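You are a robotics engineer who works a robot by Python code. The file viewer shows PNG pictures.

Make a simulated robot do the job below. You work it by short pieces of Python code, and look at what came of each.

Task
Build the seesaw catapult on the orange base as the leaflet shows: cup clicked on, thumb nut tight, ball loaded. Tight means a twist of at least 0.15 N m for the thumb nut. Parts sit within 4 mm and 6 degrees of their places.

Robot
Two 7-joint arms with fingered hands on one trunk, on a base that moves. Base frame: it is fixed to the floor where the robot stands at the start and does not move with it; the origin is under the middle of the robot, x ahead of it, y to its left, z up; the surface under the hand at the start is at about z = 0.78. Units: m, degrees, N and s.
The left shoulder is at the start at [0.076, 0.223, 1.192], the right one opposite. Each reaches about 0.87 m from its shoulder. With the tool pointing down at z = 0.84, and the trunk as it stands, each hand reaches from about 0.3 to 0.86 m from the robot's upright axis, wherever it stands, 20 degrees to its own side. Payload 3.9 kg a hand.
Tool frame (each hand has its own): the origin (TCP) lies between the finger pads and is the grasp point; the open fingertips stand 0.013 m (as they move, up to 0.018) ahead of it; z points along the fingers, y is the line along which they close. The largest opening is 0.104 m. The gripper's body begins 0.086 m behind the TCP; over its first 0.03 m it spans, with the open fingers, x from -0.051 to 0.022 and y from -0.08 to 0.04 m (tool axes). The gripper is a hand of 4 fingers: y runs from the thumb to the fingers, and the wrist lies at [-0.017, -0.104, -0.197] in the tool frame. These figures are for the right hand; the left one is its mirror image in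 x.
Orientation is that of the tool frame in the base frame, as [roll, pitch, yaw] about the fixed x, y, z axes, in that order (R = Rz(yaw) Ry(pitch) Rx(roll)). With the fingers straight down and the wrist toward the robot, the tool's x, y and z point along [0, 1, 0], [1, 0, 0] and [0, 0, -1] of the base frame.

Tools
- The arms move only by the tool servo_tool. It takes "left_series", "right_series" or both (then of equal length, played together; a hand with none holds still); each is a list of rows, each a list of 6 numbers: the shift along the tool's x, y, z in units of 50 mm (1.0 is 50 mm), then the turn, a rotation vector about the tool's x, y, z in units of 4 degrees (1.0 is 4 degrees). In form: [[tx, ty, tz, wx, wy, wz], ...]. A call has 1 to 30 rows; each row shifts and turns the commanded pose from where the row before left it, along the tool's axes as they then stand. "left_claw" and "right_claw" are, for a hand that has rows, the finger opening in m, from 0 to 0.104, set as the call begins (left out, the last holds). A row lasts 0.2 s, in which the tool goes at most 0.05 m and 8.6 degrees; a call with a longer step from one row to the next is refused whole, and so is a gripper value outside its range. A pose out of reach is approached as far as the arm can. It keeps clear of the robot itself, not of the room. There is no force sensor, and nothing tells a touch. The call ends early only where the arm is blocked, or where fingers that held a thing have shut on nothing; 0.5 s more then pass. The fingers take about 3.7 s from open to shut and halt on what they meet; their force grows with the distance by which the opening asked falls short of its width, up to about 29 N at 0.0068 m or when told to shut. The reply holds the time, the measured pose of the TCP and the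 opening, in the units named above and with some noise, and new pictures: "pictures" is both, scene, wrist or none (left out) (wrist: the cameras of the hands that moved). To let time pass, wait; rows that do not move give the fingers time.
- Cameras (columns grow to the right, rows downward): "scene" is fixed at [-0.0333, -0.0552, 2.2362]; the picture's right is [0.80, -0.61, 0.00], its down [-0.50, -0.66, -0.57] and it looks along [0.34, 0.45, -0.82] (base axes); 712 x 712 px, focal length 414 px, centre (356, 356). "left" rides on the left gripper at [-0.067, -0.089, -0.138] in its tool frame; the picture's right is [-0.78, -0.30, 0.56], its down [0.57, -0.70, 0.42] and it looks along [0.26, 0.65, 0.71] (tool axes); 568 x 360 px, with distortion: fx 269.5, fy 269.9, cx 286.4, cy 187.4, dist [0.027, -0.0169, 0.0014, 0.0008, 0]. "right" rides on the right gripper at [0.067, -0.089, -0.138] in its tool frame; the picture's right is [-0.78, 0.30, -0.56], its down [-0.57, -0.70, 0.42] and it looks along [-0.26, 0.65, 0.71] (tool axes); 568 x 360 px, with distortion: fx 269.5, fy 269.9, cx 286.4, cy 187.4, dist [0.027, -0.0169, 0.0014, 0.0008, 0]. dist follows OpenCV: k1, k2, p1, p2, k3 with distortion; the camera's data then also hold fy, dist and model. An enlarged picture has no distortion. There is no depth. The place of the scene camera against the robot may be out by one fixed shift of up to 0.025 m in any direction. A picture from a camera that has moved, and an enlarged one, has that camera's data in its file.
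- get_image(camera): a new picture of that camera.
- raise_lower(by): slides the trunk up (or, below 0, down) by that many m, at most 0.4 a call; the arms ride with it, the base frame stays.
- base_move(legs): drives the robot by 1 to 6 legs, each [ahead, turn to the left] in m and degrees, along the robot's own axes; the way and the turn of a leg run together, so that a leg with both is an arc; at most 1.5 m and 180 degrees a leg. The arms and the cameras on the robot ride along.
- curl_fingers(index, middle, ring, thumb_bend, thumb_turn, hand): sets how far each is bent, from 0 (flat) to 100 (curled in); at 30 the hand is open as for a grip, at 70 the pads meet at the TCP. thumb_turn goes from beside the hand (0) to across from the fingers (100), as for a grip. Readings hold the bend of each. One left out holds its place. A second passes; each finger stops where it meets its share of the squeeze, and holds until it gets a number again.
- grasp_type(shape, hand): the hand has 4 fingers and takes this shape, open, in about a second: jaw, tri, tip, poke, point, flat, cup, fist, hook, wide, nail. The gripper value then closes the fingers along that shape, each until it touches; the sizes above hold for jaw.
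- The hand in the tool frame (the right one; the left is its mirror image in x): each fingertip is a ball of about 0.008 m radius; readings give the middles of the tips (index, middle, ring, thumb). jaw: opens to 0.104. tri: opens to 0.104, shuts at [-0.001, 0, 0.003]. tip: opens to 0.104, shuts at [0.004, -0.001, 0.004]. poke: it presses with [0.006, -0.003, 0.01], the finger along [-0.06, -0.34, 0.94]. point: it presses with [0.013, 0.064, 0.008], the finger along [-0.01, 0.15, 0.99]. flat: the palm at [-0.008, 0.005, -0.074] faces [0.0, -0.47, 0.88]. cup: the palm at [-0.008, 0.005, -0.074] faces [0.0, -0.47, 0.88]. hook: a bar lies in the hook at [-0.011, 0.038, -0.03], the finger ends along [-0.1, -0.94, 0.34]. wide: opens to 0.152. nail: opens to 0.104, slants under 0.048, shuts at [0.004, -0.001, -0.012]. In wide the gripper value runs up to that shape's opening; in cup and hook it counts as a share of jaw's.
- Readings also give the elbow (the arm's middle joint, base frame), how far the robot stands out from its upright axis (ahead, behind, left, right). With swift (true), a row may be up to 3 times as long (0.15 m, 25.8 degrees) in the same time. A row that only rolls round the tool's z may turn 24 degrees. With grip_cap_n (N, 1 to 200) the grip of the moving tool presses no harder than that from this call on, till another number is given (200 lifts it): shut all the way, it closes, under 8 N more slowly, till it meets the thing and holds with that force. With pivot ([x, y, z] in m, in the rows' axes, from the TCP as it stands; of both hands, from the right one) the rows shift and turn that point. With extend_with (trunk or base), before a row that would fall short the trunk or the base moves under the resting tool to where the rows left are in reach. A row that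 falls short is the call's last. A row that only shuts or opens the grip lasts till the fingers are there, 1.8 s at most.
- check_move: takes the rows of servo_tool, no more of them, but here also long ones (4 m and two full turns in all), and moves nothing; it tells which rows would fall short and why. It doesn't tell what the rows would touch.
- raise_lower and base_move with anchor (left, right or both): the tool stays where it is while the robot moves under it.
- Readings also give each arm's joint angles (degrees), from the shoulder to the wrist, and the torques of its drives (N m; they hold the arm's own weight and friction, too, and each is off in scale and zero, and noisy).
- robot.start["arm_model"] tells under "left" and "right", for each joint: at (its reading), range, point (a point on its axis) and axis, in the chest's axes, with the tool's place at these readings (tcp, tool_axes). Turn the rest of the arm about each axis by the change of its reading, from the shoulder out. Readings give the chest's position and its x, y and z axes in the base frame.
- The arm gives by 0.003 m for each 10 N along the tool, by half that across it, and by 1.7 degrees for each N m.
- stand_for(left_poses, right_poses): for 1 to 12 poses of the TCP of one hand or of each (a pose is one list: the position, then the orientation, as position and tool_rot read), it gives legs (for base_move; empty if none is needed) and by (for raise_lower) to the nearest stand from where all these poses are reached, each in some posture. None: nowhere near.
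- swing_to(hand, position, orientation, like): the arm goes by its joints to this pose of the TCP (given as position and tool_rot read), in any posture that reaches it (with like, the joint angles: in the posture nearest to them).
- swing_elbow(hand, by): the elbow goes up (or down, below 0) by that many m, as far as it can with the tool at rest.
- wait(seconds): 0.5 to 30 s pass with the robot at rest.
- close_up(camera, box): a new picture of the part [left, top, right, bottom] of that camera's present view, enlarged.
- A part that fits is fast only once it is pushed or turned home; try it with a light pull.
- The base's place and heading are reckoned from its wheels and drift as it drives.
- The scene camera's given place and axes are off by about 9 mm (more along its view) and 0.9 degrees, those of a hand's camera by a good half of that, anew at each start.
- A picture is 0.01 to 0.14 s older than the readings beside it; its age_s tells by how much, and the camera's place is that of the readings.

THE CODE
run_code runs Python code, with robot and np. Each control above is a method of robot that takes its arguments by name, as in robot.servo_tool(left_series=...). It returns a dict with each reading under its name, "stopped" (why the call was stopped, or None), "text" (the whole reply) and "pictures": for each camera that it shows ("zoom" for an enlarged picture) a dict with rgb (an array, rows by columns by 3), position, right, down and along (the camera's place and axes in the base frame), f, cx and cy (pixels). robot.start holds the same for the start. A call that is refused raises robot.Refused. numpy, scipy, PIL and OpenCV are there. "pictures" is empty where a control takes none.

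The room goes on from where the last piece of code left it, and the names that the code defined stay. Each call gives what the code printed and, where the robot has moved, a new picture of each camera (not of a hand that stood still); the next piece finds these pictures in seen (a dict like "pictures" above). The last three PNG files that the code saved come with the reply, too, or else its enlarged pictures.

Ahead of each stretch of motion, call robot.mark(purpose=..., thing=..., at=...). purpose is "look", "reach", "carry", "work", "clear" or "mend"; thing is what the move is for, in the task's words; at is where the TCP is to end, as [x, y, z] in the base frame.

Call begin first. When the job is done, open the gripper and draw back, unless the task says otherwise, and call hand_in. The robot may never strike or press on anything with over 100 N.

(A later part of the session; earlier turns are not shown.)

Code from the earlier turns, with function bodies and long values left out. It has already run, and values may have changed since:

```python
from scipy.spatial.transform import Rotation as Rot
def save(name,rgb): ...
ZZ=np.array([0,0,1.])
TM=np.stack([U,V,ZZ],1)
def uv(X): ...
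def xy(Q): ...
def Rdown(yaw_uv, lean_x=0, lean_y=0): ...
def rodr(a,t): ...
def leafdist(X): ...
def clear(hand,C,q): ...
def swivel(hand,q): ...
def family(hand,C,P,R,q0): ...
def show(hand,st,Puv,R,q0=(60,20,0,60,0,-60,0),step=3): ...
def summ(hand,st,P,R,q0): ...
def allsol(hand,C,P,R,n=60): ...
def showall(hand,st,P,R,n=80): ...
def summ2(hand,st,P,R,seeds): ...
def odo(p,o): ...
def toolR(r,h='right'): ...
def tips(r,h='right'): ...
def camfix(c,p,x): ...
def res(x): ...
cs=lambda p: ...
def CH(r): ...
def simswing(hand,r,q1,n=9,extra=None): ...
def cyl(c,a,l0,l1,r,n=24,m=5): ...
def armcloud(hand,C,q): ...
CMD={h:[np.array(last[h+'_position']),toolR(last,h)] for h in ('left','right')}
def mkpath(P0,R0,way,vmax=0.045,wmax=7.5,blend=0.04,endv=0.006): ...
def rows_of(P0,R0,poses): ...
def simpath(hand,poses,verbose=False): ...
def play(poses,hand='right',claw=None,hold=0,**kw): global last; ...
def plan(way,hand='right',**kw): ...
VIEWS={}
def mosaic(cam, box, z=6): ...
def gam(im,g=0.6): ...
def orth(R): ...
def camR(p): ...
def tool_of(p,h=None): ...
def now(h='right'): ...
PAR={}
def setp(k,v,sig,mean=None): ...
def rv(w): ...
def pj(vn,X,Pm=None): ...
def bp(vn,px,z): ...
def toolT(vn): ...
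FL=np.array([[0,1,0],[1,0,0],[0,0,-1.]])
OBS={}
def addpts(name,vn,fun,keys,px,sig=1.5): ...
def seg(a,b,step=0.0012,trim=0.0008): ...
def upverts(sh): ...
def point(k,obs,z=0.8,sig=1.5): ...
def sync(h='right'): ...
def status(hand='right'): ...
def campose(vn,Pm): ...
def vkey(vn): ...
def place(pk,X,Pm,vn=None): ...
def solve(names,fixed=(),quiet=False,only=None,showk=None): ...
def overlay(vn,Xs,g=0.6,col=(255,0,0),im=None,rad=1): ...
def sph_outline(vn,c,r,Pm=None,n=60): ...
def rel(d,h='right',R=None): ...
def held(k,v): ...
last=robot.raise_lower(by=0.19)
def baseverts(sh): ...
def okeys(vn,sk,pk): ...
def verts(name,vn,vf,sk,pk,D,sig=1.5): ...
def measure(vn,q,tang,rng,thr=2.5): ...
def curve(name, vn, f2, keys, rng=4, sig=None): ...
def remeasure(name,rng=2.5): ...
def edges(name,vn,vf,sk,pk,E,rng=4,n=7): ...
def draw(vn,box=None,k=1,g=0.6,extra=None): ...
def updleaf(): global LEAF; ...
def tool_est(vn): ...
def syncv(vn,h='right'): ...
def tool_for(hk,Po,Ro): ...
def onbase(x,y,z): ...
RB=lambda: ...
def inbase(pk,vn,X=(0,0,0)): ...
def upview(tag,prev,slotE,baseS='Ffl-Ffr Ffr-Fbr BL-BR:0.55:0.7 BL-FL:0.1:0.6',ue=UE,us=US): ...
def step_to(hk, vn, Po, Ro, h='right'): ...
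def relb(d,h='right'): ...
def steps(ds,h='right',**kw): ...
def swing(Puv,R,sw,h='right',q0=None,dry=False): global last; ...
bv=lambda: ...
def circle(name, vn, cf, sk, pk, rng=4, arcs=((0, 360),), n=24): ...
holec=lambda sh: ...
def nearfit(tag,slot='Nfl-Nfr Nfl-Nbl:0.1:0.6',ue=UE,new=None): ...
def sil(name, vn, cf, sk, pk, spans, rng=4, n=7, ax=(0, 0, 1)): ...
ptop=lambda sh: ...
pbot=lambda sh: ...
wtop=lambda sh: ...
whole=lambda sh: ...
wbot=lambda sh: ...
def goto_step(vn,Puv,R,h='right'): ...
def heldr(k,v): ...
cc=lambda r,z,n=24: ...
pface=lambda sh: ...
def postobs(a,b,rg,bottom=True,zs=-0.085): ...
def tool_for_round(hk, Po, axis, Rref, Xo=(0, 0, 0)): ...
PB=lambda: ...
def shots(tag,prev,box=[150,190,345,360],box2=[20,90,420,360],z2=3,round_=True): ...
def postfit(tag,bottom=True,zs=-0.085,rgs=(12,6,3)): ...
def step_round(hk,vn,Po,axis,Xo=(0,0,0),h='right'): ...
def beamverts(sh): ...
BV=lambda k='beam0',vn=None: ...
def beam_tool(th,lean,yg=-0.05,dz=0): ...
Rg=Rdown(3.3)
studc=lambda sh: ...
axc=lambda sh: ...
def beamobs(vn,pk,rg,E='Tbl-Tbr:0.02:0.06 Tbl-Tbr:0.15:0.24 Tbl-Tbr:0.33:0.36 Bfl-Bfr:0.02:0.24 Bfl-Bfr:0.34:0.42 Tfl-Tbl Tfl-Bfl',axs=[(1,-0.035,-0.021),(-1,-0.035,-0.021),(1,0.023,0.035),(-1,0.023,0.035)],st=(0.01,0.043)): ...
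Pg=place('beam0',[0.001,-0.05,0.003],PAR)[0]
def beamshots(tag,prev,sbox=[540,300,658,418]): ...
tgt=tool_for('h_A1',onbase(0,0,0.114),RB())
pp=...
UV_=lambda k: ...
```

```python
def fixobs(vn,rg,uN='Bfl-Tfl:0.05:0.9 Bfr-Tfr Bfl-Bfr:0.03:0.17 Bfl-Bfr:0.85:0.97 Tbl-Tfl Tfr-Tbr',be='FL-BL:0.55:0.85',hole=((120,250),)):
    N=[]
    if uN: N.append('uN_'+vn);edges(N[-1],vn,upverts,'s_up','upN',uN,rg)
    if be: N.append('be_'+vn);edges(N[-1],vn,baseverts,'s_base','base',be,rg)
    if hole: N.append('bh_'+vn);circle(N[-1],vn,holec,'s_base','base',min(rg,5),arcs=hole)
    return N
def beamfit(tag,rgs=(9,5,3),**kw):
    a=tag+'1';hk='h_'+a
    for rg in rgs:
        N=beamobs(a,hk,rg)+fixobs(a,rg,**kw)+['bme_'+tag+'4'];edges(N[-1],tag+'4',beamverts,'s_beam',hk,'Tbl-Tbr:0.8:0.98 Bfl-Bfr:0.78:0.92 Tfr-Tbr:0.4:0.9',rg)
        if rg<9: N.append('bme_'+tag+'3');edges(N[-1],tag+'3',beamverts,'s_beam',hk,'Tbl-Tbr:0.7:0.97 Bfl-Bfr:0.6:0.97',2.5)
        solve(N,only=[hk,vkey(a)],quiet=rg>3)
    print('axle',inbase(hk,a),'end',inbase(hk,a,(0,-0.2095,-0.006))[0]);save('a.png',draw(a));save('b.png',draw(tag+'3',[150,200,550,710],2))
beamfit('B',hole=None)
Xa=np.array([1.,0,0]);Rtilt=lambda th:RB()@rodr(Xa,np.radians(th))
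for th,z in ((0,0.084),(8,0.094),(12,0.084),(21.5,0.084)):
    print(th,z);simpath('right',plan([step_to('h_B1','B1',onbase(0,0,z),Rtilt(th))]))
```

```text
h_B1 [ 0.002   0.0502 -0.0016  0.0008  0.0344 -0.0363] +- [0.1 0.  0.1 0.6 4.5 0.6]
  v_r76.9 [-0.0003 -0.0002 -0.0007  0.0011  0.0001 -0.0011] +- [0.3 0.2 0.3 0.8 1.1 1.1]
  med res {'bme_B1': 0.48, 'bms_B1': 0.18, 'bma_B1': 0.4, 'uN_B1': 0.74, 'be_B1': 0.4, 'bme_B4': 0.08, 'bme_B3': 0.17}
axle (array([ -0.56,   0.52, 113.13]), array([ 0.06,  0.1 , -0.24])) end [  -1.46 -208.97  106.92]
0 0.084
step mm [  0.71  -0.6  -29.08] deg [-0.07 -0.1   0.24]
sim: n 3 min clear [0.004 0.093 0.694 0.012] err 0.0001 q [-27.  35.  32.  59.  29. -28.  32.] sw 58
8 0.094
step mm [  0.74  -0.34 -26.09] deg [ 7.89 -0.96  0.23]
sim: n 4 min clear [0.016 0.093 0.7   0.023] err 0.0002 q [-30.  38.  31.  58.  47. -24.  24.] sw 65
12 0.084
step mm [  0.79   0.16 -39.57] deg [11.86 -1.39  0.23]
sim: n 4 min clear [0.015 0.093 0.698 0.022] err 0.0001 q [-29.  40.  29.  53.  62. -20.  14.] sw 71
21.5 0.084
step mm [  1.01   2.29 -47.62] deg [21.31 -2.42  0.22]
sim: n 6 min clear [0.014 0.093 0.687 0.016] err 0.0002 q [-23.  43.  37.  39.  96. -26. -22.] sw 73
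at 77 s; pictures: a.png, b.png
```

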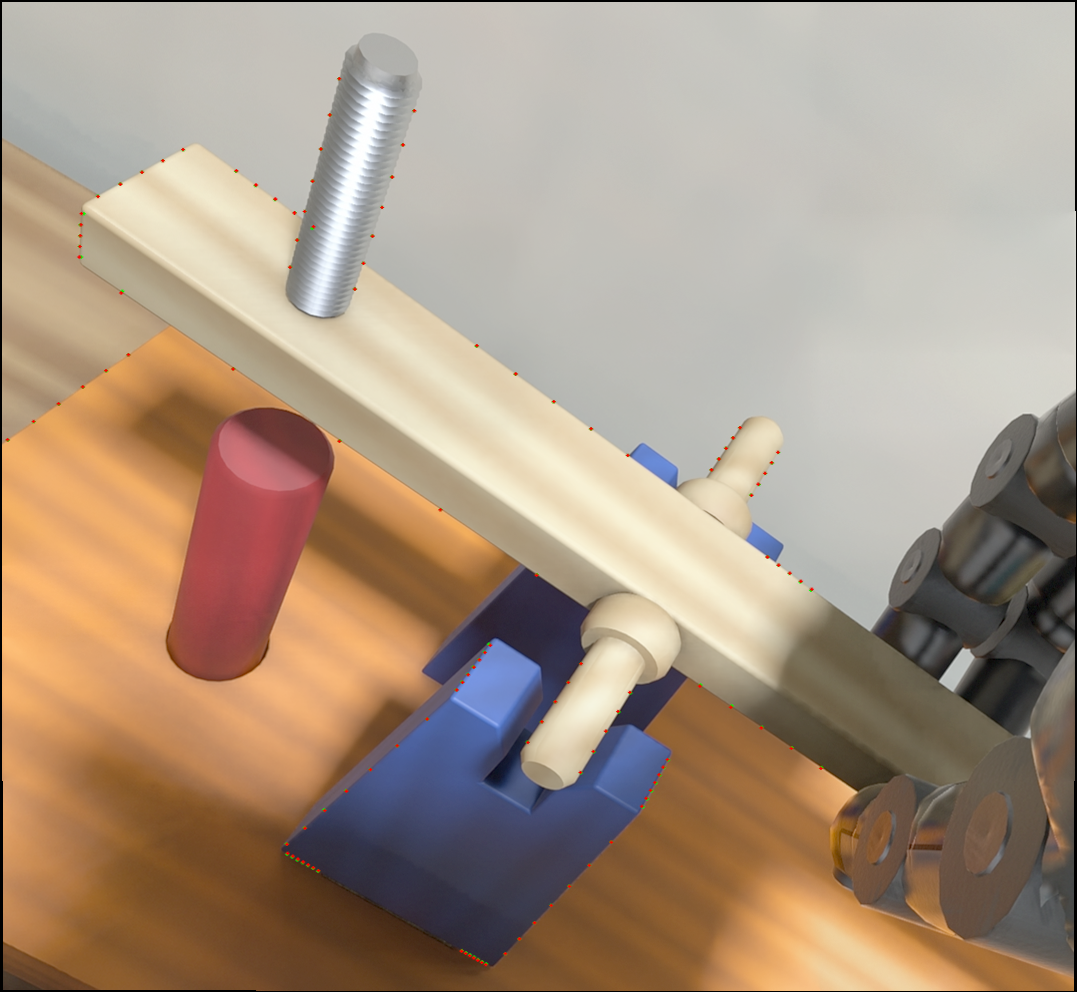

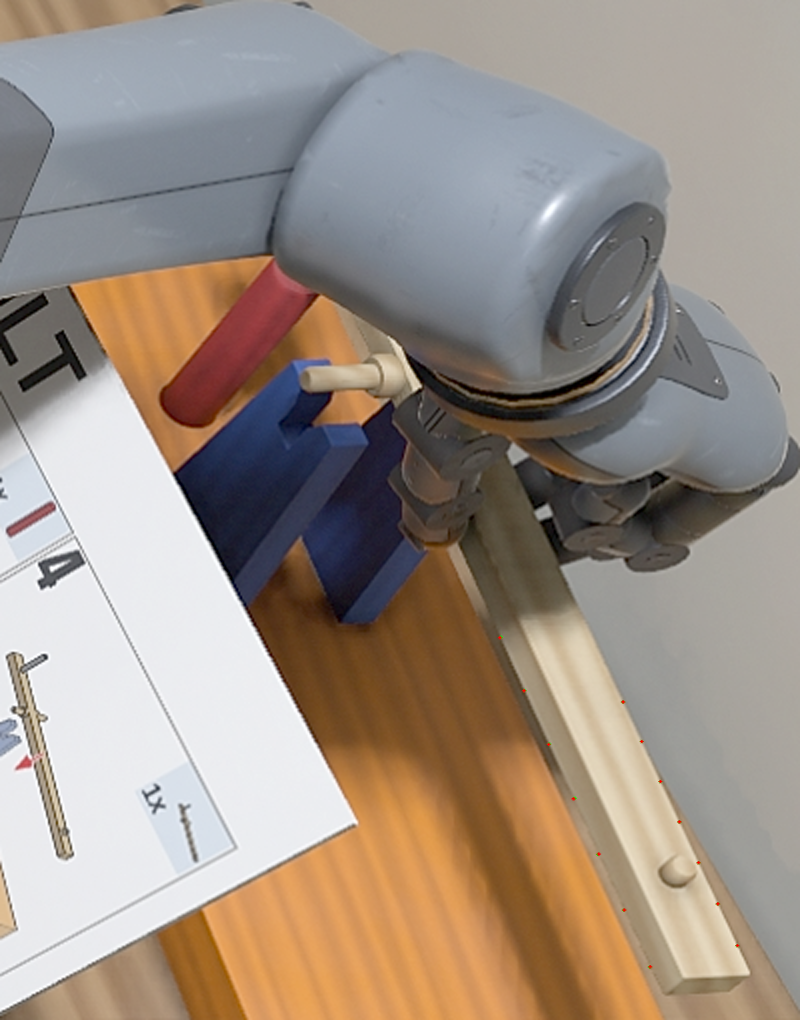

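```python
def arc_to(hk,vn,seq,h='right'):
    t,R=tool_est(vn);out=[]
    for Po,Ro in seq:
        tt,Rt=tool_for(hk,Po,Ro);out.append((CMD[h][0]+xy(tt-t),Rt@(TM@R).T@CMD[h][1]))
    return out
pp=arc_to('h_B1','B1',[(onbase(0,0,z),Rtilt(th)) for th,z in ((1.5,0.111),(4.5,0.108),(8,0.105),(10.5,0.1025),(12,0.101))]);simpath('right',pp)
play(pp);status();beamshots('C',PAR['h_B1']);beamfit('C',rgs=(12,6,3),hole=None,be='FL-BL:0.75:0.95')
```

```text
sim: n 5 min clear [0.02  0.093 0.703 0.027] err 0.0001 q [-32.  39.  31.  58.  58. -22.  18.] sw 70
t 78.3 stop None uv [1.0555 0.5799 0.9011] dev mm [ 0.8 -0.5 -0.9] deg [-0.13 -0.1  -0.22] open 0.015
  q [-31.6  39.2  31.1  58.   57.9 -22.2  17.7] sw 69 chest z 1.4416 clear [0.026 0.093 0.703] 0.033 tq [-2.98, 13.89, 6.02, 3.99, -0.81, 0.78, 0.22]
  tips [[0.0079, 0.0154, 0.0041], [-0.0112, 0.0154, 0.005], [-0.0295, -0.0044, -0.0645], [-0.0001, -0.0155, 0.0033]]
  h_C1 [ 0.0018  0.0502 -0.0016  0.0014  0.034  -0.0339] +- [0.1 0.  0.1 0.6 4.5 0.5]
  v_r78.3 [ 0.     -0.0003 -0.0005  0.0021 -0.0008  0.0003] +- [0.3 0.2 0.3 0.8 1.2 1. ]
  med res {'bme_C1': 0.4, 'bms_C1': 0.18, 'bma_C1': 0.4, 'uN_C1': 0.33, 'be_C1': 0.62, 'bme_C4': 0.19, 'bme_C3': 0.06}
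axle (array([  1.14,  -0.87, 100.43]), array([11.94, -0.13,  0.55])) end [   3.18 -204.59   51.22]
at 78 s; pictures: scene, right, a.png, b.png
```

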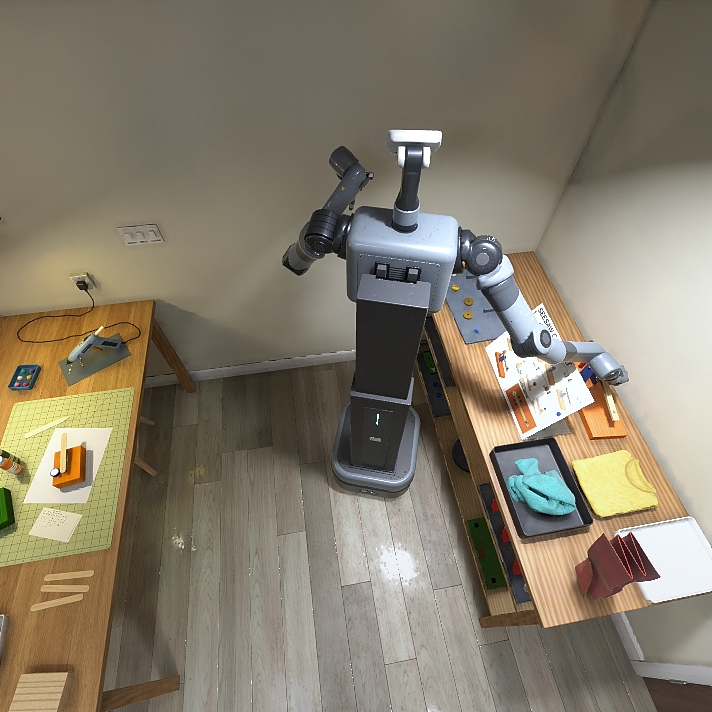

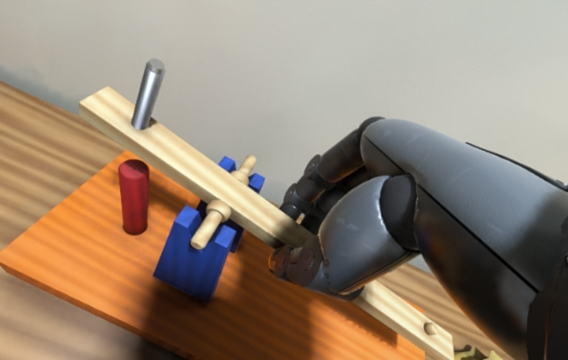

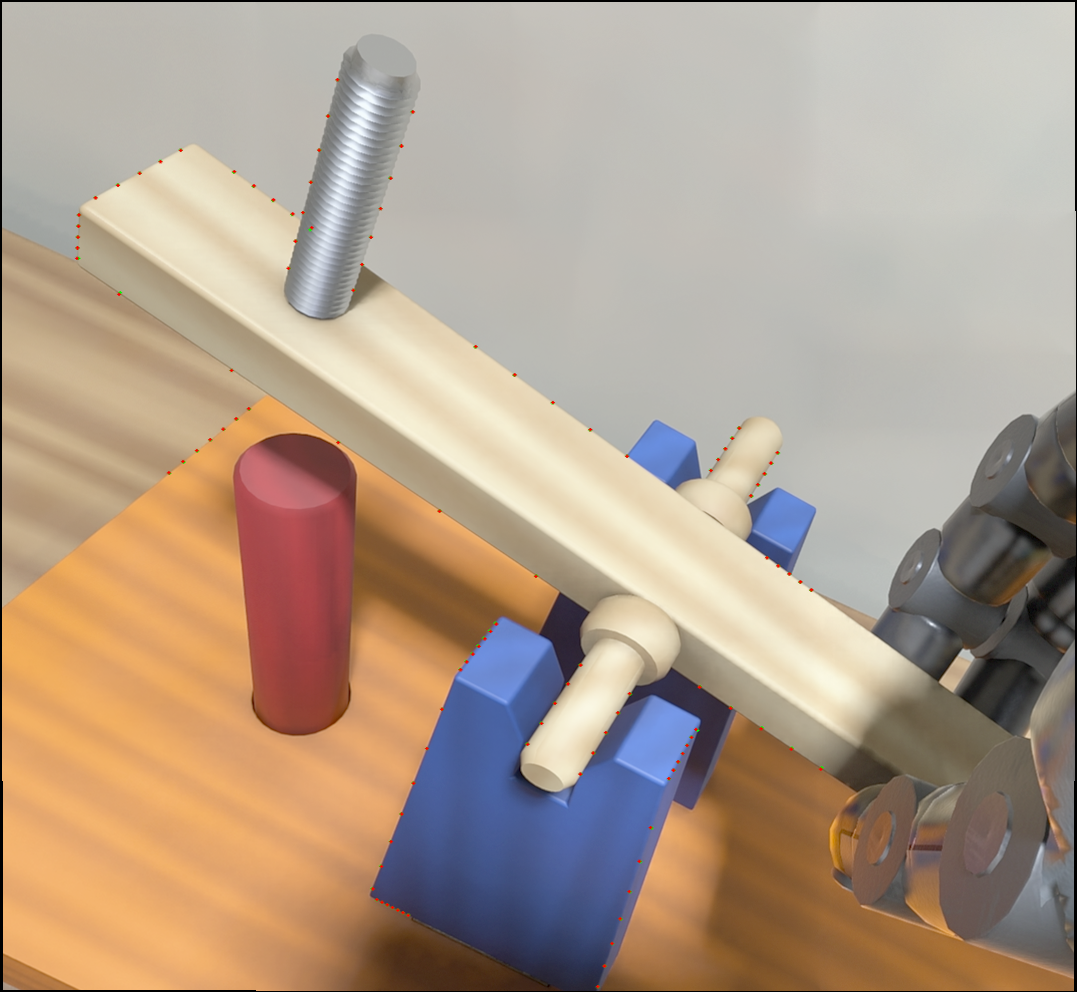

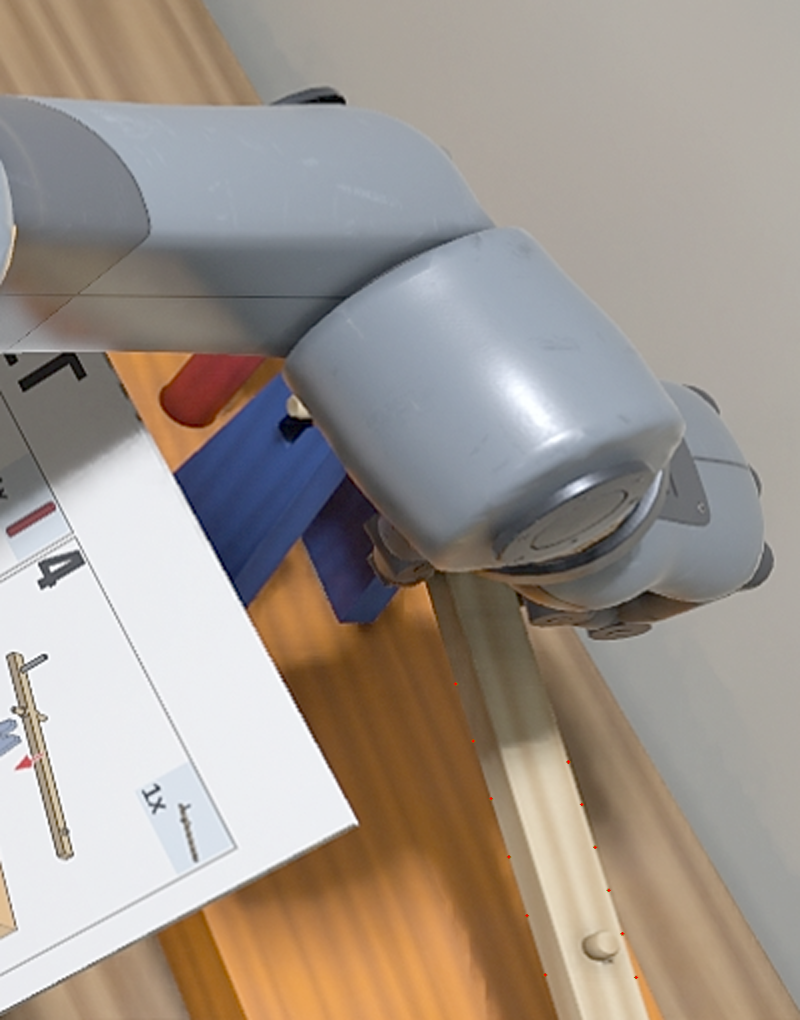

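```python
pp=arc_to('h_C1','C1',[(onbase(0,0,z),Rtilt(th)) for th,z in ((12.5,0.0995),(13.5,0.097),(15,0.094),(16.5,0.091),(18,0.088),(19.3,0.086),(20.3,0.0848))]);simpath('right',pp)
print(robot.check_move(right_series=rows_of(*CMD['right'],pp))['text'])
play(pp);status();beamshots('D',PAR['h_C1'],[540,320,658,438]);beamfit('D',rgs=(12,6,3),hole=None,be='FL-BL:0.6:0.9')
```

```text
sim: n 7 min clear [0.015 0.095 0.691 0.017] err 0.0002 q [-26.  41.  36.  45.  89. -24. -13.] sw 71
every row is in reach
right fingertips at the last pose, as now bent (base frame): [[1.223, 0.013, 0.879], [1.212, -0.002, 0.873], [1.171, -0.024, 0.929], [1.192, 0.023, 0.876]]
t 80.0 stop None uv [1.0546 0.5823 0.8802] dev mm [ 1.2 -0.9  0.9] deg [0.17 0.01 0.05] open 0.015
  q [-25.2  41.5  36.5  43.9  88.5 -25.  -13.7] sw 71 chest z 1.4415 clear [0.016 0.094 0.691] 0.019 tq [-2.08, 15.66, 4.34, 4.21, -0.28, 0.55, 0.15]
  tips [[0.0079, 0.0154, 0.0041], [-0.0112, 0.0154, 0.005], [-0.0295, -0.0044, -0.0645], [-0.0001, -0.0155, 0.0033]]
  h_D1 [ 0.0018  0.0503 -0.0015  0.0024  0.0379 -0.0338] +- [0.1 0.1 0.1 0.6 4.7 0.6]
  v_r80.0 [-0.0003  0.0005 -0.0008  0.0004  0.0004  0.0018] +- [0.3 0.1 0.3 0.8 1.2 1. ]
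  med res {'bme_D1': 0.39, 'bms_D1': 0.21, 'bma_D1': 0.27, 'uN_D1': 0.21, 'be_D1': 0.33, 'bme_D4': 0.26, 'bme_D3': 0.22}
axle (array([ 0.1 ,  0.3 , 86.43]), array([20.35,  0.65, -0.09])) end [  -0.69 -194.04    7.96]
at 80 s; pictures: scene, right, a.png, b.png
```

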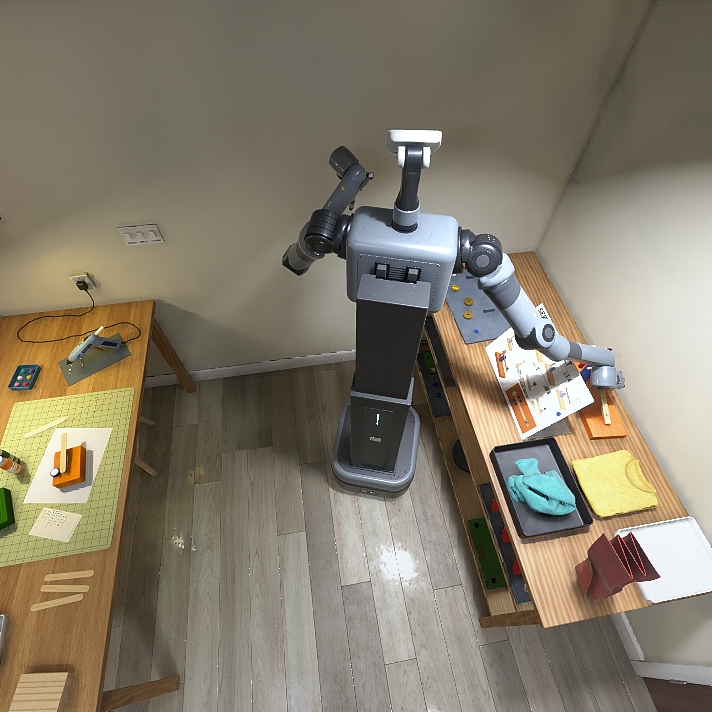

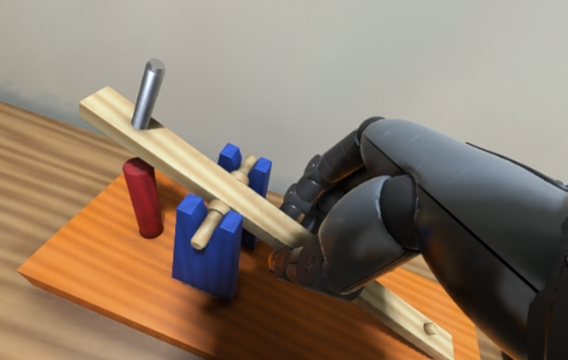

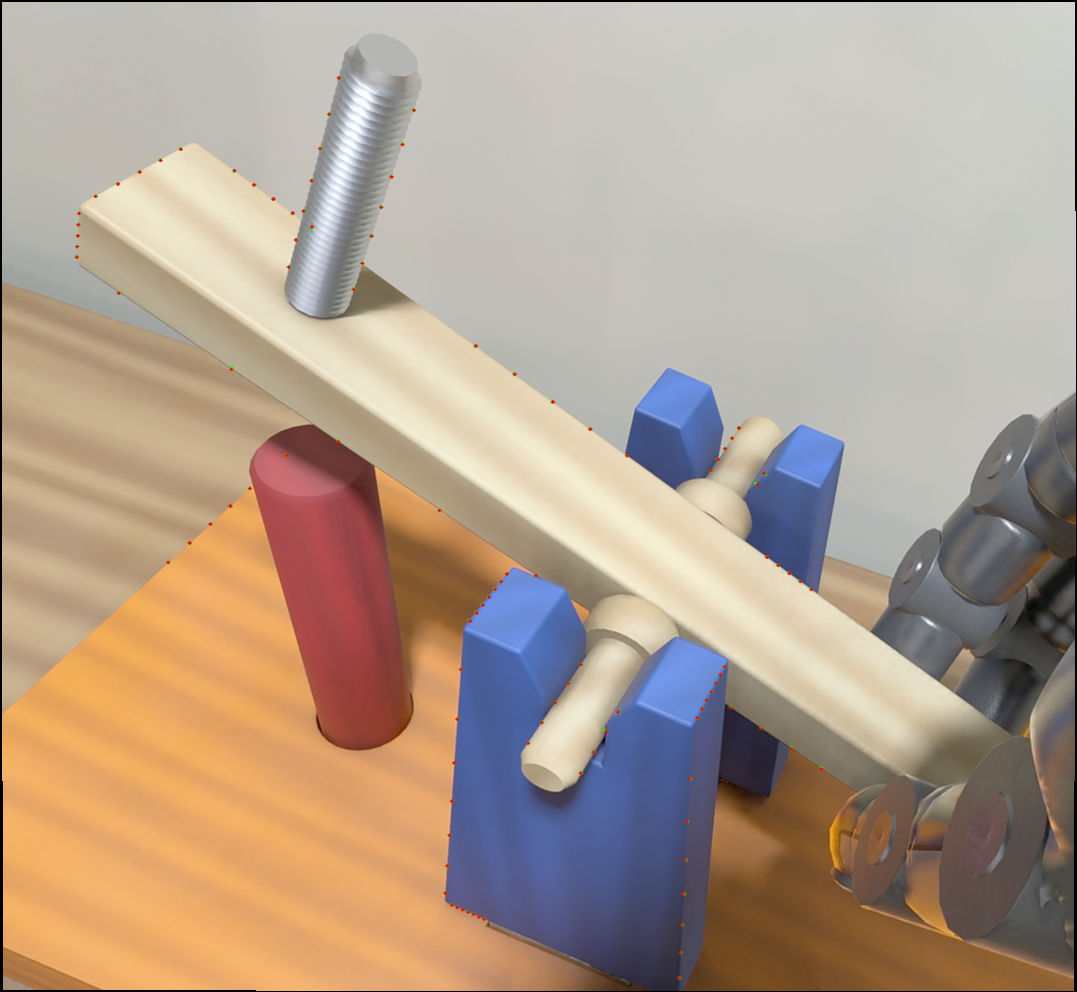

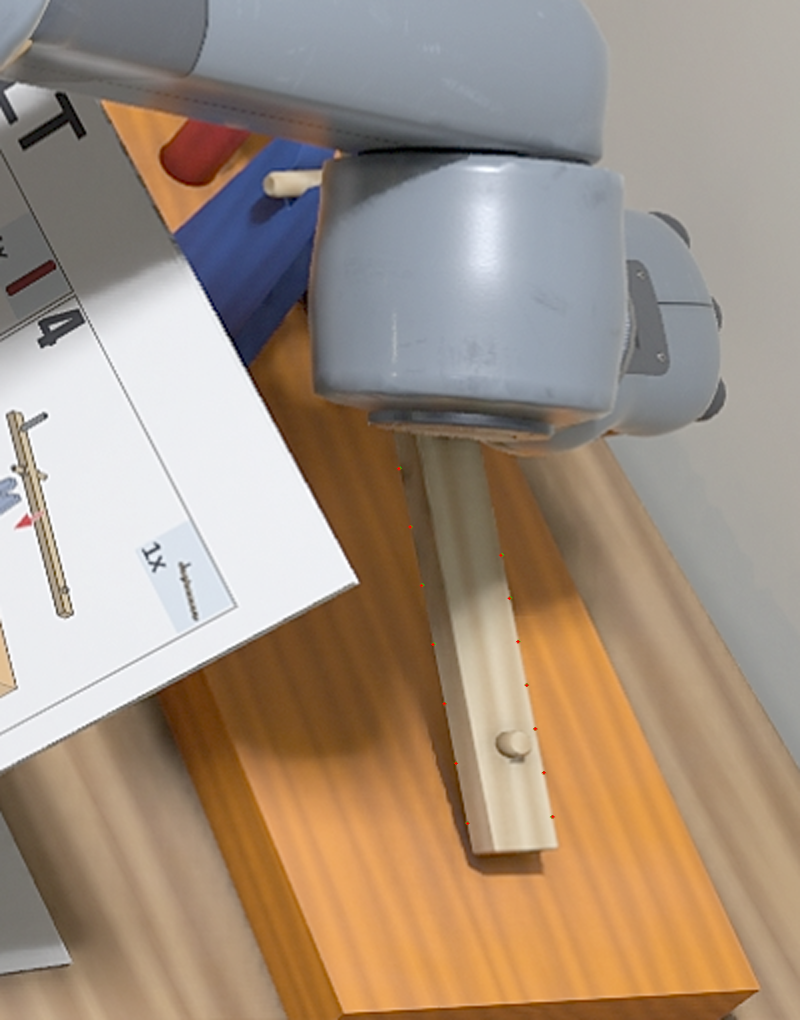

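```python
play(arc_to('h_D1','D1',[(onbase(0,0,0.085),Rtilt(20.7)),(onbase(0,0,0.0841),Rtilt(21))]))
robot.mark(purpose='clear',thing='beam',at=list(xy([1.055,0.575,0.93])))
P0=uv(CMD['right'][0]);R_=CMD['right'][1]
play([(xy(P0+[0,-0.15*z,z]),R_) for z in (0,0,0,0.003,0.012,0.028,0.045)],claw=0.036);status()
VIEWS['E1']=mosaic('right',[60,80,330,330],4);VIEWS['E4']=mosaic('right',[330,285,440,360],5);VIEWS['E3']=mosaic('scene',[540,320,658,438])
setp('beam1',np.r_[onbase(0,0,0.084),Rot.from_matrix(Rtilt(22)).as_rotvec()],[.003]*3+[.05]*3)
save('a.png',draw('E1',extra=BV('beam1')));save('b.png',draw('E3',[150,50,550,710],1.6,extra=BV('beam1')))
```

```text
t 83.7 stop None uv [1.0518 0.5737 0.9215] dev mm [-1.6 -2.6  0. ] deg [ 0.26 -0.31  0.05] open 0.0348
  q [-36.4  41.8  33.   59.   83.5 -22.4   2.8] sw 80 chest z 1.4413 clear [0.034 0.097 0.713] 0.036 tq [-3.41, 12.95, 6.29, 3.37, -0.49, 0.64, 0.1]
  tips [[0.0088, 0.0253, 0.005], [-0.0108, 0.0261, 0.0041], [-0.0304, -0.0068, -0.0536], [-0.0004, -0.0263, 0.0032]]
at 84 s; pictures: scene, right, a.png, b.png
```

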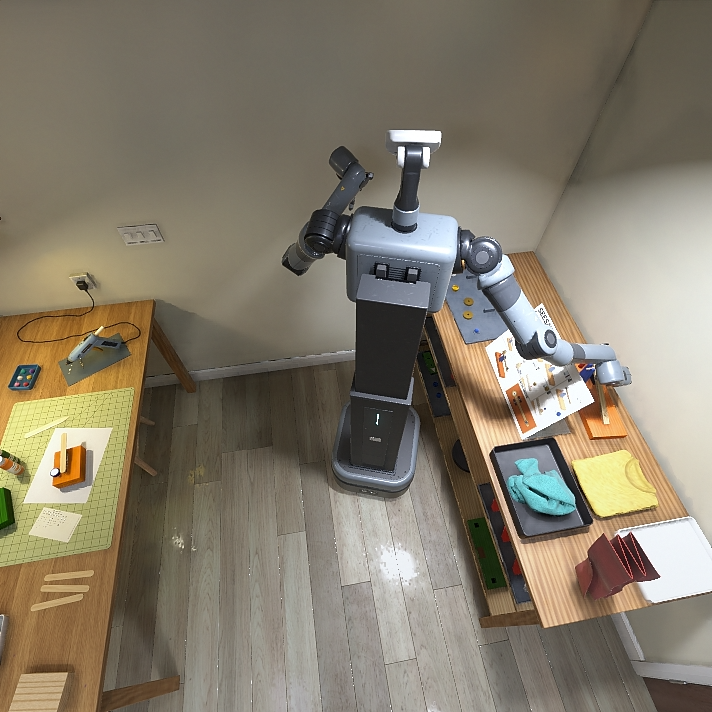

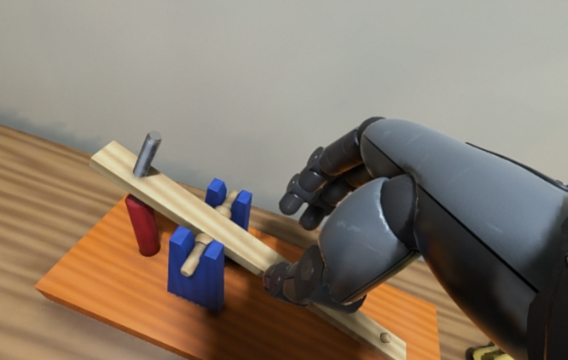

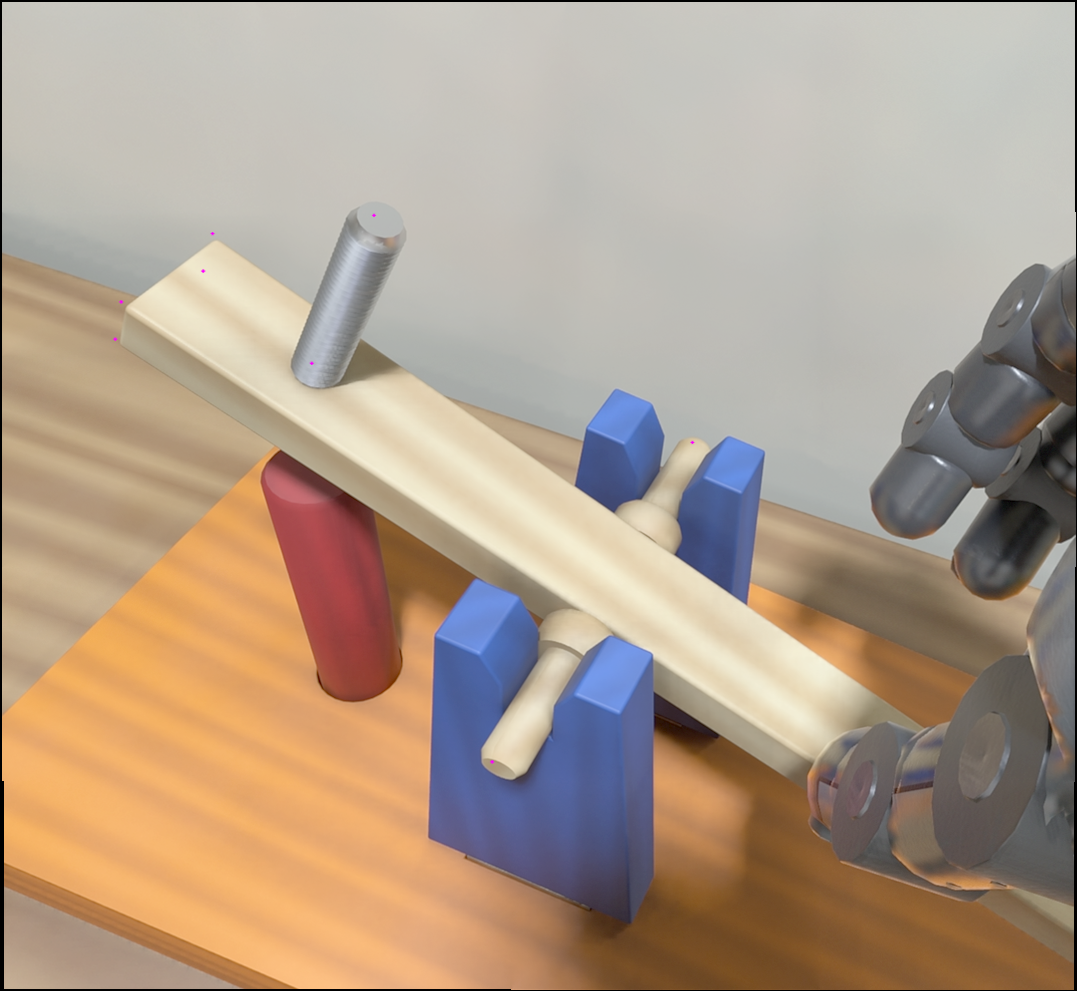

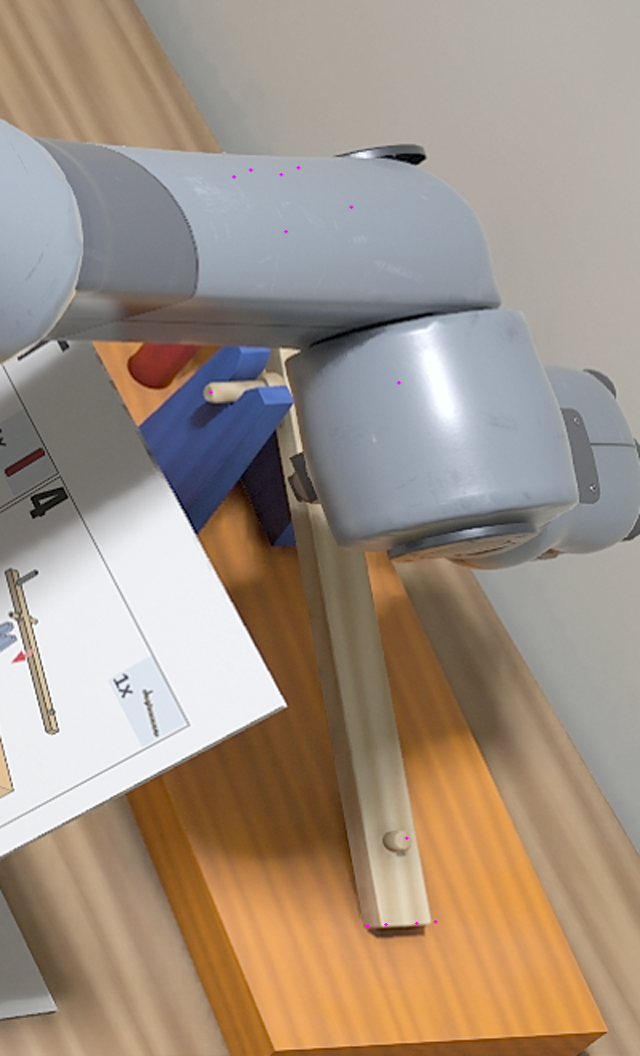

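```python
for rg in (12,6,3):
    N=beamobs('E1','beam1',rg,axs=[(1,-0.036,-0.031),(-1,-0.036,-0.031)])+fixobs('E1',rg,be='FL-BL:0.3:0.85 FL-FR:0.08:0.22',hole=None)
    edges('bme_E4','E4',beamverts,'s_beam','beam1','Tbl-Tbr:0.85:0.98 Bfl-Bfr:0.75:0.92',rg);edges('bme_E3','E3',beamverts,'s_beam','beam1','Tbl-Tbr:0.7:0.97 Bfl-Bfr:0.6:0.8',min(rg,4))
    solve(N+['bme_E4','bme_E3'],only=['beam1',vkey('E1')],quiet=True)
solve(list(OBS),showk=['beam1','right','s_beam','s_w','w3','base','p_w1','p_nut','p_cup']);print(inbase('beam1',None),inbase('beam1',None,(0,0.0618,0.0485)))
C=CH(last)
def wpose(th,yaw,zb):
    Rb=Rtilt(th);return onbase(0,0,0.084)+Rb@np.array([0,0.062,zb+0.012]),TM@Rb@rodr(ZZ,np.radians(yaw+6))@FL
for yaw in (0,15,30):
    for th,zb in ((22,0.06),(22,0.006),(0,0.006)):
        P,R=wpose(th,yaw,zb);F=[q for q in family('right',C,xy(P),R,last['right_joint angles']) if q[5]<0 and 20<swivel('right',q)<110]
        print(yaw,th,zb,' '.join('%d:%.0f'%(swivel('right',q),1000*leafdist(armcloud('right',C,q)).min()) for q in F),np.round(F[len(F)//2]) if F else None)
for yaw in (-10,5,20):
    pq=plan([((1.055,0.60,1.02),Rdown(0,0,12)),((1.03,0.88,1.02),Rdown(yaw)),((0.935,1.005,0.90),Rdown(yaw)),((0.9268,1.0092,0.795),Rdown(yaw))],blend=0.03);simpath('right',pq)
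```

```text
base [ 1.0597  0.6298  0.8085 -0.0002  0.0003 -0.1057] +- [0.5 0.4 0.8 0.8 0.9 1.2]
  beam1 [ 1.0583  0.6298  0.8925  0.3816 -0.0109 -0.1047] +- [ 0.6  0.5  0.9  3.4 14.5  2.3]
  p_cup [0.7001 1.2001 0.8032] +- [1.  1.3 1.9]
  p_nut [0.7208 1.3008 0.7987] +- [1.5 2.3 2.8]
  p_w1 [0.7393 1.1179 0.7925] +- [0.9 0.9 1.6]
  right [-0.0015  0.0017 -0.0027  0.0022 -0.0041  0.015 ] +- [0.4 0.4 0.8 1.1 1.2 0.9]
  s_beam [0.0097 0.0057 0.0873 0.2091 0.0617 0.0486 0.1775 0.0124 0.0381 0.004 ] +- [0.  0.1 0.2 0.4 0.1 0.2 0.4 0.3 0.2 0. ]
  s_w [0.0221 0.0044 0.01  ] +- [0.1 0.1 1. ]
  w3 [ 0.9273  1.009   0.791  -0.      0.      0.    ] +- [0.8 0.8 1.6 1.  1.  0.1]
  med res {'k_0': 4.16, 'k_1': 4.69, 'k_2': 2.23, 'k_3': 2.14, 'p_w3_d2': 3.7, 'bme_D3': 0.16, 'bme_E1': 0.3, 'bms_E1': 0.17, 'bma_E1': 0.16, 'uN_E1': 0.24, 'be_E1': 0.34, 'bme_E4': 0.13, 'bme_E3': 0.1}
(array([-1.39, -0.2 , 83.99]), array([21.87,  0.52, -0.02])) (array([ -0.85,  39.08, 152.01]), array([21.87,  0.52, -0.02]))
0 22 0.06 29:92 39:95 49:97 59:99 70:96 80:89 89:82 99:75 106:67 [-38.  40.  35.  76.  62. -29.  24.]
0 22 0.006 24:56 35:59 45:62 55:63 66:58 76:50 86:42 95:34 101:27 104:20 106:12 [-33.  44.  24.  67.  65. -20.  26.]
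0 0 0.006 29:38 38:35 48:30 58:24 67:18 77:13 86:11 94:10 102:12 109:11 [-28.  48.   9.  65.  25. -30.  61.]
15 22 0.06 24:84 35:85 45:86 56:87 67:88 77:88 87:87 96:86 103:84 [-35.  40.  42.  70.  85. -35. -13.]
15 22 0.006 29:54 40:55 51:56 62:56 72:56 83:55 92:54 100:53 107:51 [-29.  43.  34.  60.  94. -29. -22.]
15 0 0.006 24:58 34:56 44:53 54:48 64:42 74:36 83:30 91:24 98:19 104:17 109:17 [-28.  47.  16.  65.  43. -26.  26.]
30 22 0.06 26:87 37:87 48:87 59:87 70:87 80:86 89:86 98:86 107:86 [-32.  44.  45.  59. 104. -43. -45.]
30 22 0.006 28:61 41:61 53:61 65:61 76:61 87:60 98:59 108:59 [-23.  47.  37.  44. 113. -42. -56.]
30 0 0.006 25:77 35:76 46:76 57:76 68:76 79:75 91:72 101:69 [-25.  46.  25.  60.  67. -32. -15.]
sim: n 18 min clear [0.052 0.091 0.296 0.056] err 0.0002 q [ 12.  26. -18.  41. -11. -50. 105.] sw 38
sim: n 18 min clear [0.052 0.091 0.32  0.056] err 0.0003 q [  7.  27. -15.  46. -13. -40.  92.] sw 41
sim: n 18 min clear [0.052 0.091 0.348 0.056] err 0.0002 q [  4.  27. -11.  48. -12. -30.  75.] sw 40
at 84 s; pictures: none, as the robot has not moved
```

```python
print([bp('k1',q,z) for q,z in (((720,408),0.782),((905,505),0.782),((735,400),0.79),((922,500),0.79))])
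robot.mark(purpose='reach',thing='first weight',at=list(xy([0.9273,1.009,0.794])))
Rw=Rdown(12,-0.8)
pq=plan([((1.055,0.60,1.02),Rdown(2,0,12)),((1.03,0.88,1.02),Rdown(10)),((0.932,1.005,0.90),Rw),((0.9273,1.0095,0.835),Rw)],blend=0.03);simpath('right',pq)
print(robot.check_move(right_series=rows_of(*CMD['right'],pq))['text'])
play(pq,claw=0.056);status()
VIEWS['F1']=mosaic('right',[190,170,360,320]);VIEWS['F3']=mosaic('scene',[450,235,568,353]);VIEWS['F5']=mosaic('scene',[540,310,658,428])
save('a.png',draw('F1',g=0.9,extra=place('w3',np.vstack([cc(.022,0),cc(.0044,0,12),cc(.022,-.01)]),PAR)));save('b.png',draw('F5',[150,130,550,710],1.6,extra=BV('beam1')))
```

```text
[array([0.9612, 1.0023, 0.782 ]), array([0.9653, 0.9141, 0.782 ]), array([0.9638, 1.001 , 0.79  ]), array([0.9676, 0.9121, 0.79  ])]
sim: n 17 min clear [0.052 0.091 0.333 0.056] err 0.0002 q [ -1.  30. -12.  62. -10. -43.  81.] sw 44
every row is in reach
right fingertips at the last pose, as now bent (base frame): [[1.323, 0.451, 0.832], [1.317, 0.431, 0.832], [1.28, 0.423, 0.889], [1.271, 0.457, 0.832]]
t 88.0 stop None uv [0.9279 1.0103 0.8335] dev mm [ 0.6  0.8 -1.5] deg [0.15 0.28 0.01] open 0.0535
  q [ -0.2  28.   -8.5  60.3 -11.4 -42.6  78.8] sw 40 chest z 1.4418 clear [0.076 0.214 0.334] 0.079 tq [8.14, 8.92, 3.48, 6.08, -0.91, 0.28, 0.14]
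  tips [[0.0101, 0.0364, 0.0042], [-0.0111, 0.0348, 0.0038], [-0.0304, -0.0068, -0.0536], [0.0005, -0.0359, 0.0031]]
at 88 s; pictures: scene, right, a.png, b.png
```

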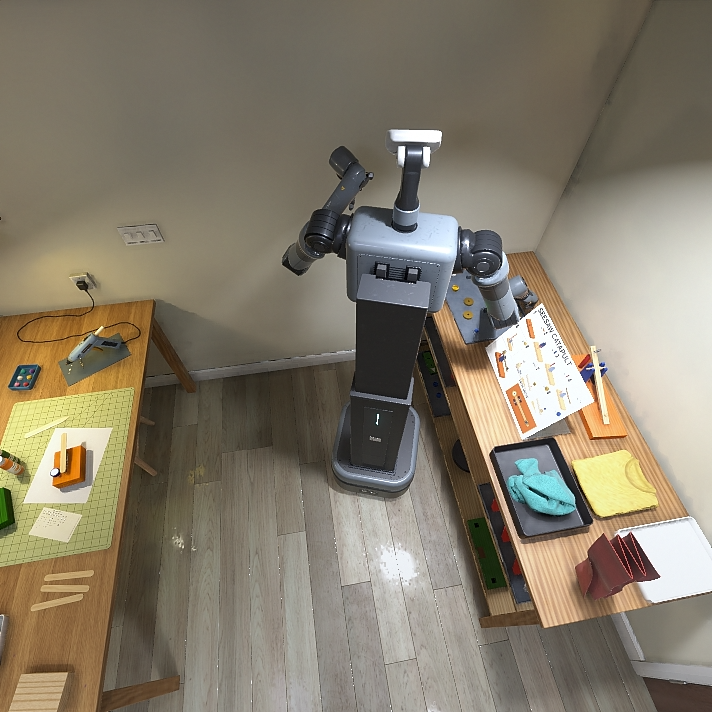

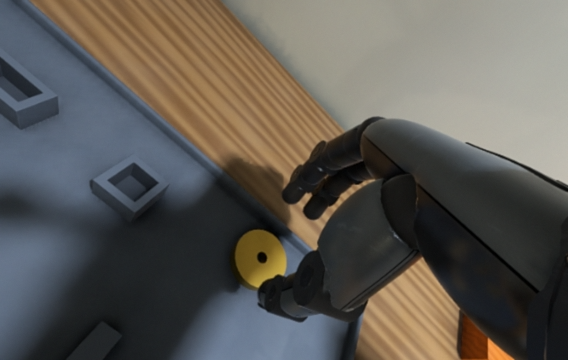

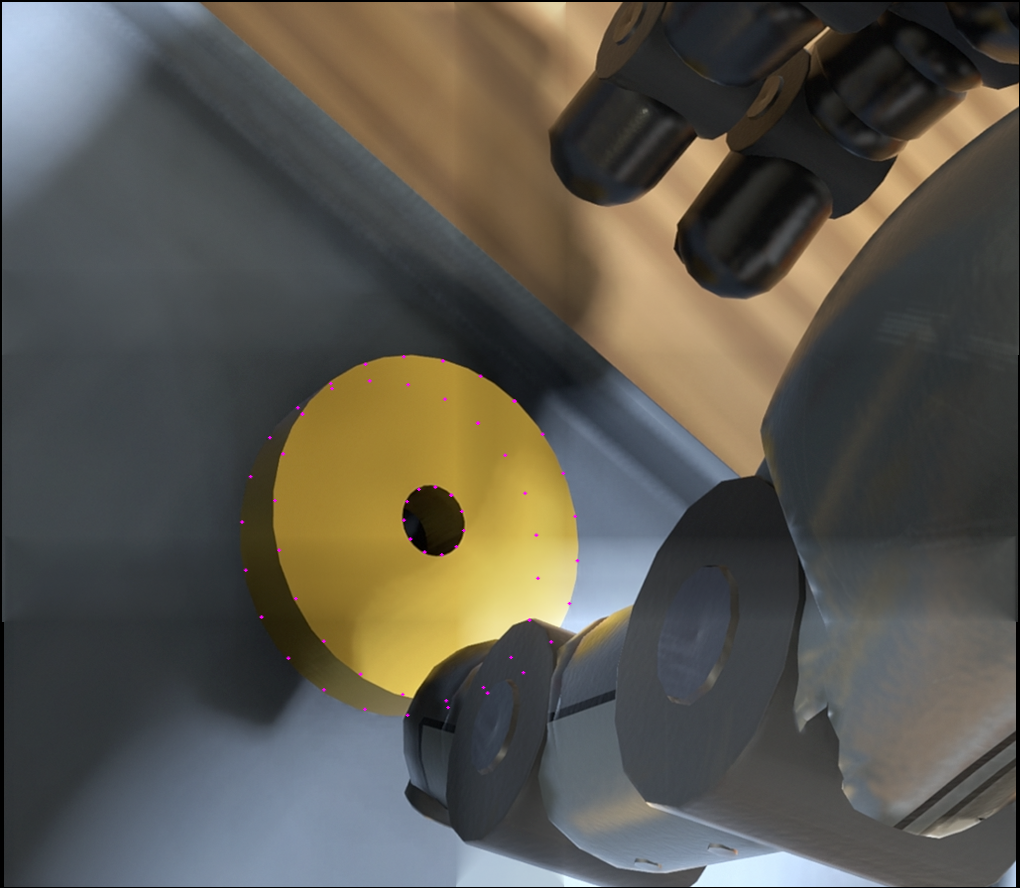

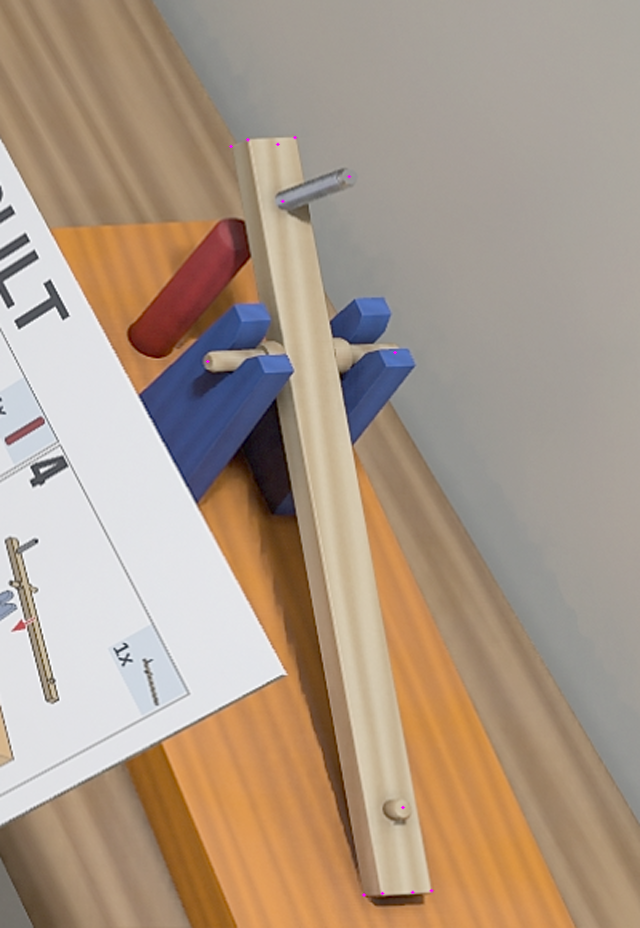

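```python
def wobs(vn,pk,rg,top=((-80,170),),bot=((80,170),),hole=((0,360),),sk='s_w'):
    N=[pk+'o_'+vn];circle(N[0],vn,wtop,sk,pk,rg,arcs=top,n=36)
    if hole: N.append(pk+'i_'+vn);circle(N[-1],vn,whole,sk,pk,rg,arcs=hole,n=14)
    if bot: N.append(pk+'b_'+vn);circle(N[-1],vn,wbot,sk,pk,min(rg,4),arcs=bot,n=30)
    return N
for rg in (6,3):
    wobs('F1','w3',rg);edges('bme_F5','F5',beamverts,'s_beam','beam1','Tbl-Tbr:0.1:0.22 Tbl-Tbr:0.45:0.97 Bfl-Bfr:0.38:0.8 Tfl-Tbl',2.5);sil('bms_F5','F5',studc,'s_beam','beam1',[(1,0.02,0.044),(-1,0.025,0.044)],2)
    circle('w3o_t3','t3',wtop,'s_w','w3',2.5,arcs=((-30,130),))
    solve(list(OBS),showk=['w3','s_w',vkey('F1'),'beam1'],quiet=rg>3)
print(inbase('beam1',None),inbase('beam1',None,(0,0.0618,0.0485)))
zf=PAR['w3'][2]-PAR['s_w'][2]
print('rim',[bp('F1',q,z) for q,z in (((600,500),zf),((600,462),zf+0.006),((640,400),zf+0.008))])
C=CH(last)
for yaw in (50,60,70):
    print(yaw);simpath('right',plan([((0.9273,1.009,0.794),Rdown(yaw))]))
save('a.png',draw('F1',g=0.5))
```

```text
beam1 [ 1.0583  0.6298  0.8926  0.3819 -0.0107 -0.1054] +- [ 0.6  0.5  0.8  3.3 13.9  2. ]
  s_w [0.022  0.0045 0.0101] +- [0.1 0.1 0.2]
  v_r88.0 [ 0.0002 -0.     -0.0001 -0.     -0.0002  0.    ] +- [0.4 0.4 0.5 1.4 1.4 1.5]
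  w3 [0.9269 1.0093 0.7918 0.     0.     0.    ] +- [0.6 0.5 0.8 1.  1.  0.1]
  med res {'k_0': 4.03, 'k_1': 4.54, 'k_2': 2.31, 'k_3': 2.27, 'p_w3_d2': 3.72, 'bme_E4': 0.11, 'bme_E3': 0.09, 'w3o_F1': 0.18, 'w3i_F1': 0.21, 'w3b_F1': 0.18, 'bme_F5': 0.06, 'bms_F5': 0.08, 'w3o_t3': 0.12}
(array([-1.38, -0.27, 84.16]), array([21.89,  0.53, -0.04])) (array([ -0.8 ,  38.99, 152.2 ]), array([21.89,  0.53, -0.04]))
rim [array([0.9535, 0.9876, 0.7818]), array([0.9541, 0.9927, 0.7878]), array([0.9656, 0.9929, 0.7898])]
50
sim: n 8 min clear [0.019 0.21  0.338 0.024] err 0.0003 q [  5.  42. -34.  49.  18. -10.  49.] sw 72
60
sim: n 9 min clear [0.004 0.209 0.338 0.009] err 0.0002 q [ 10.  49. -52.  47.  33.  -0.  44.] sw 91
70
sim: n 11 min clear [-0.014  0.208  0.338  0.   ] err 0.0002 q [ 19.  52. -76.  42.  41.  12.  46.] sw 112
at 88 s; pictures: a.png
```

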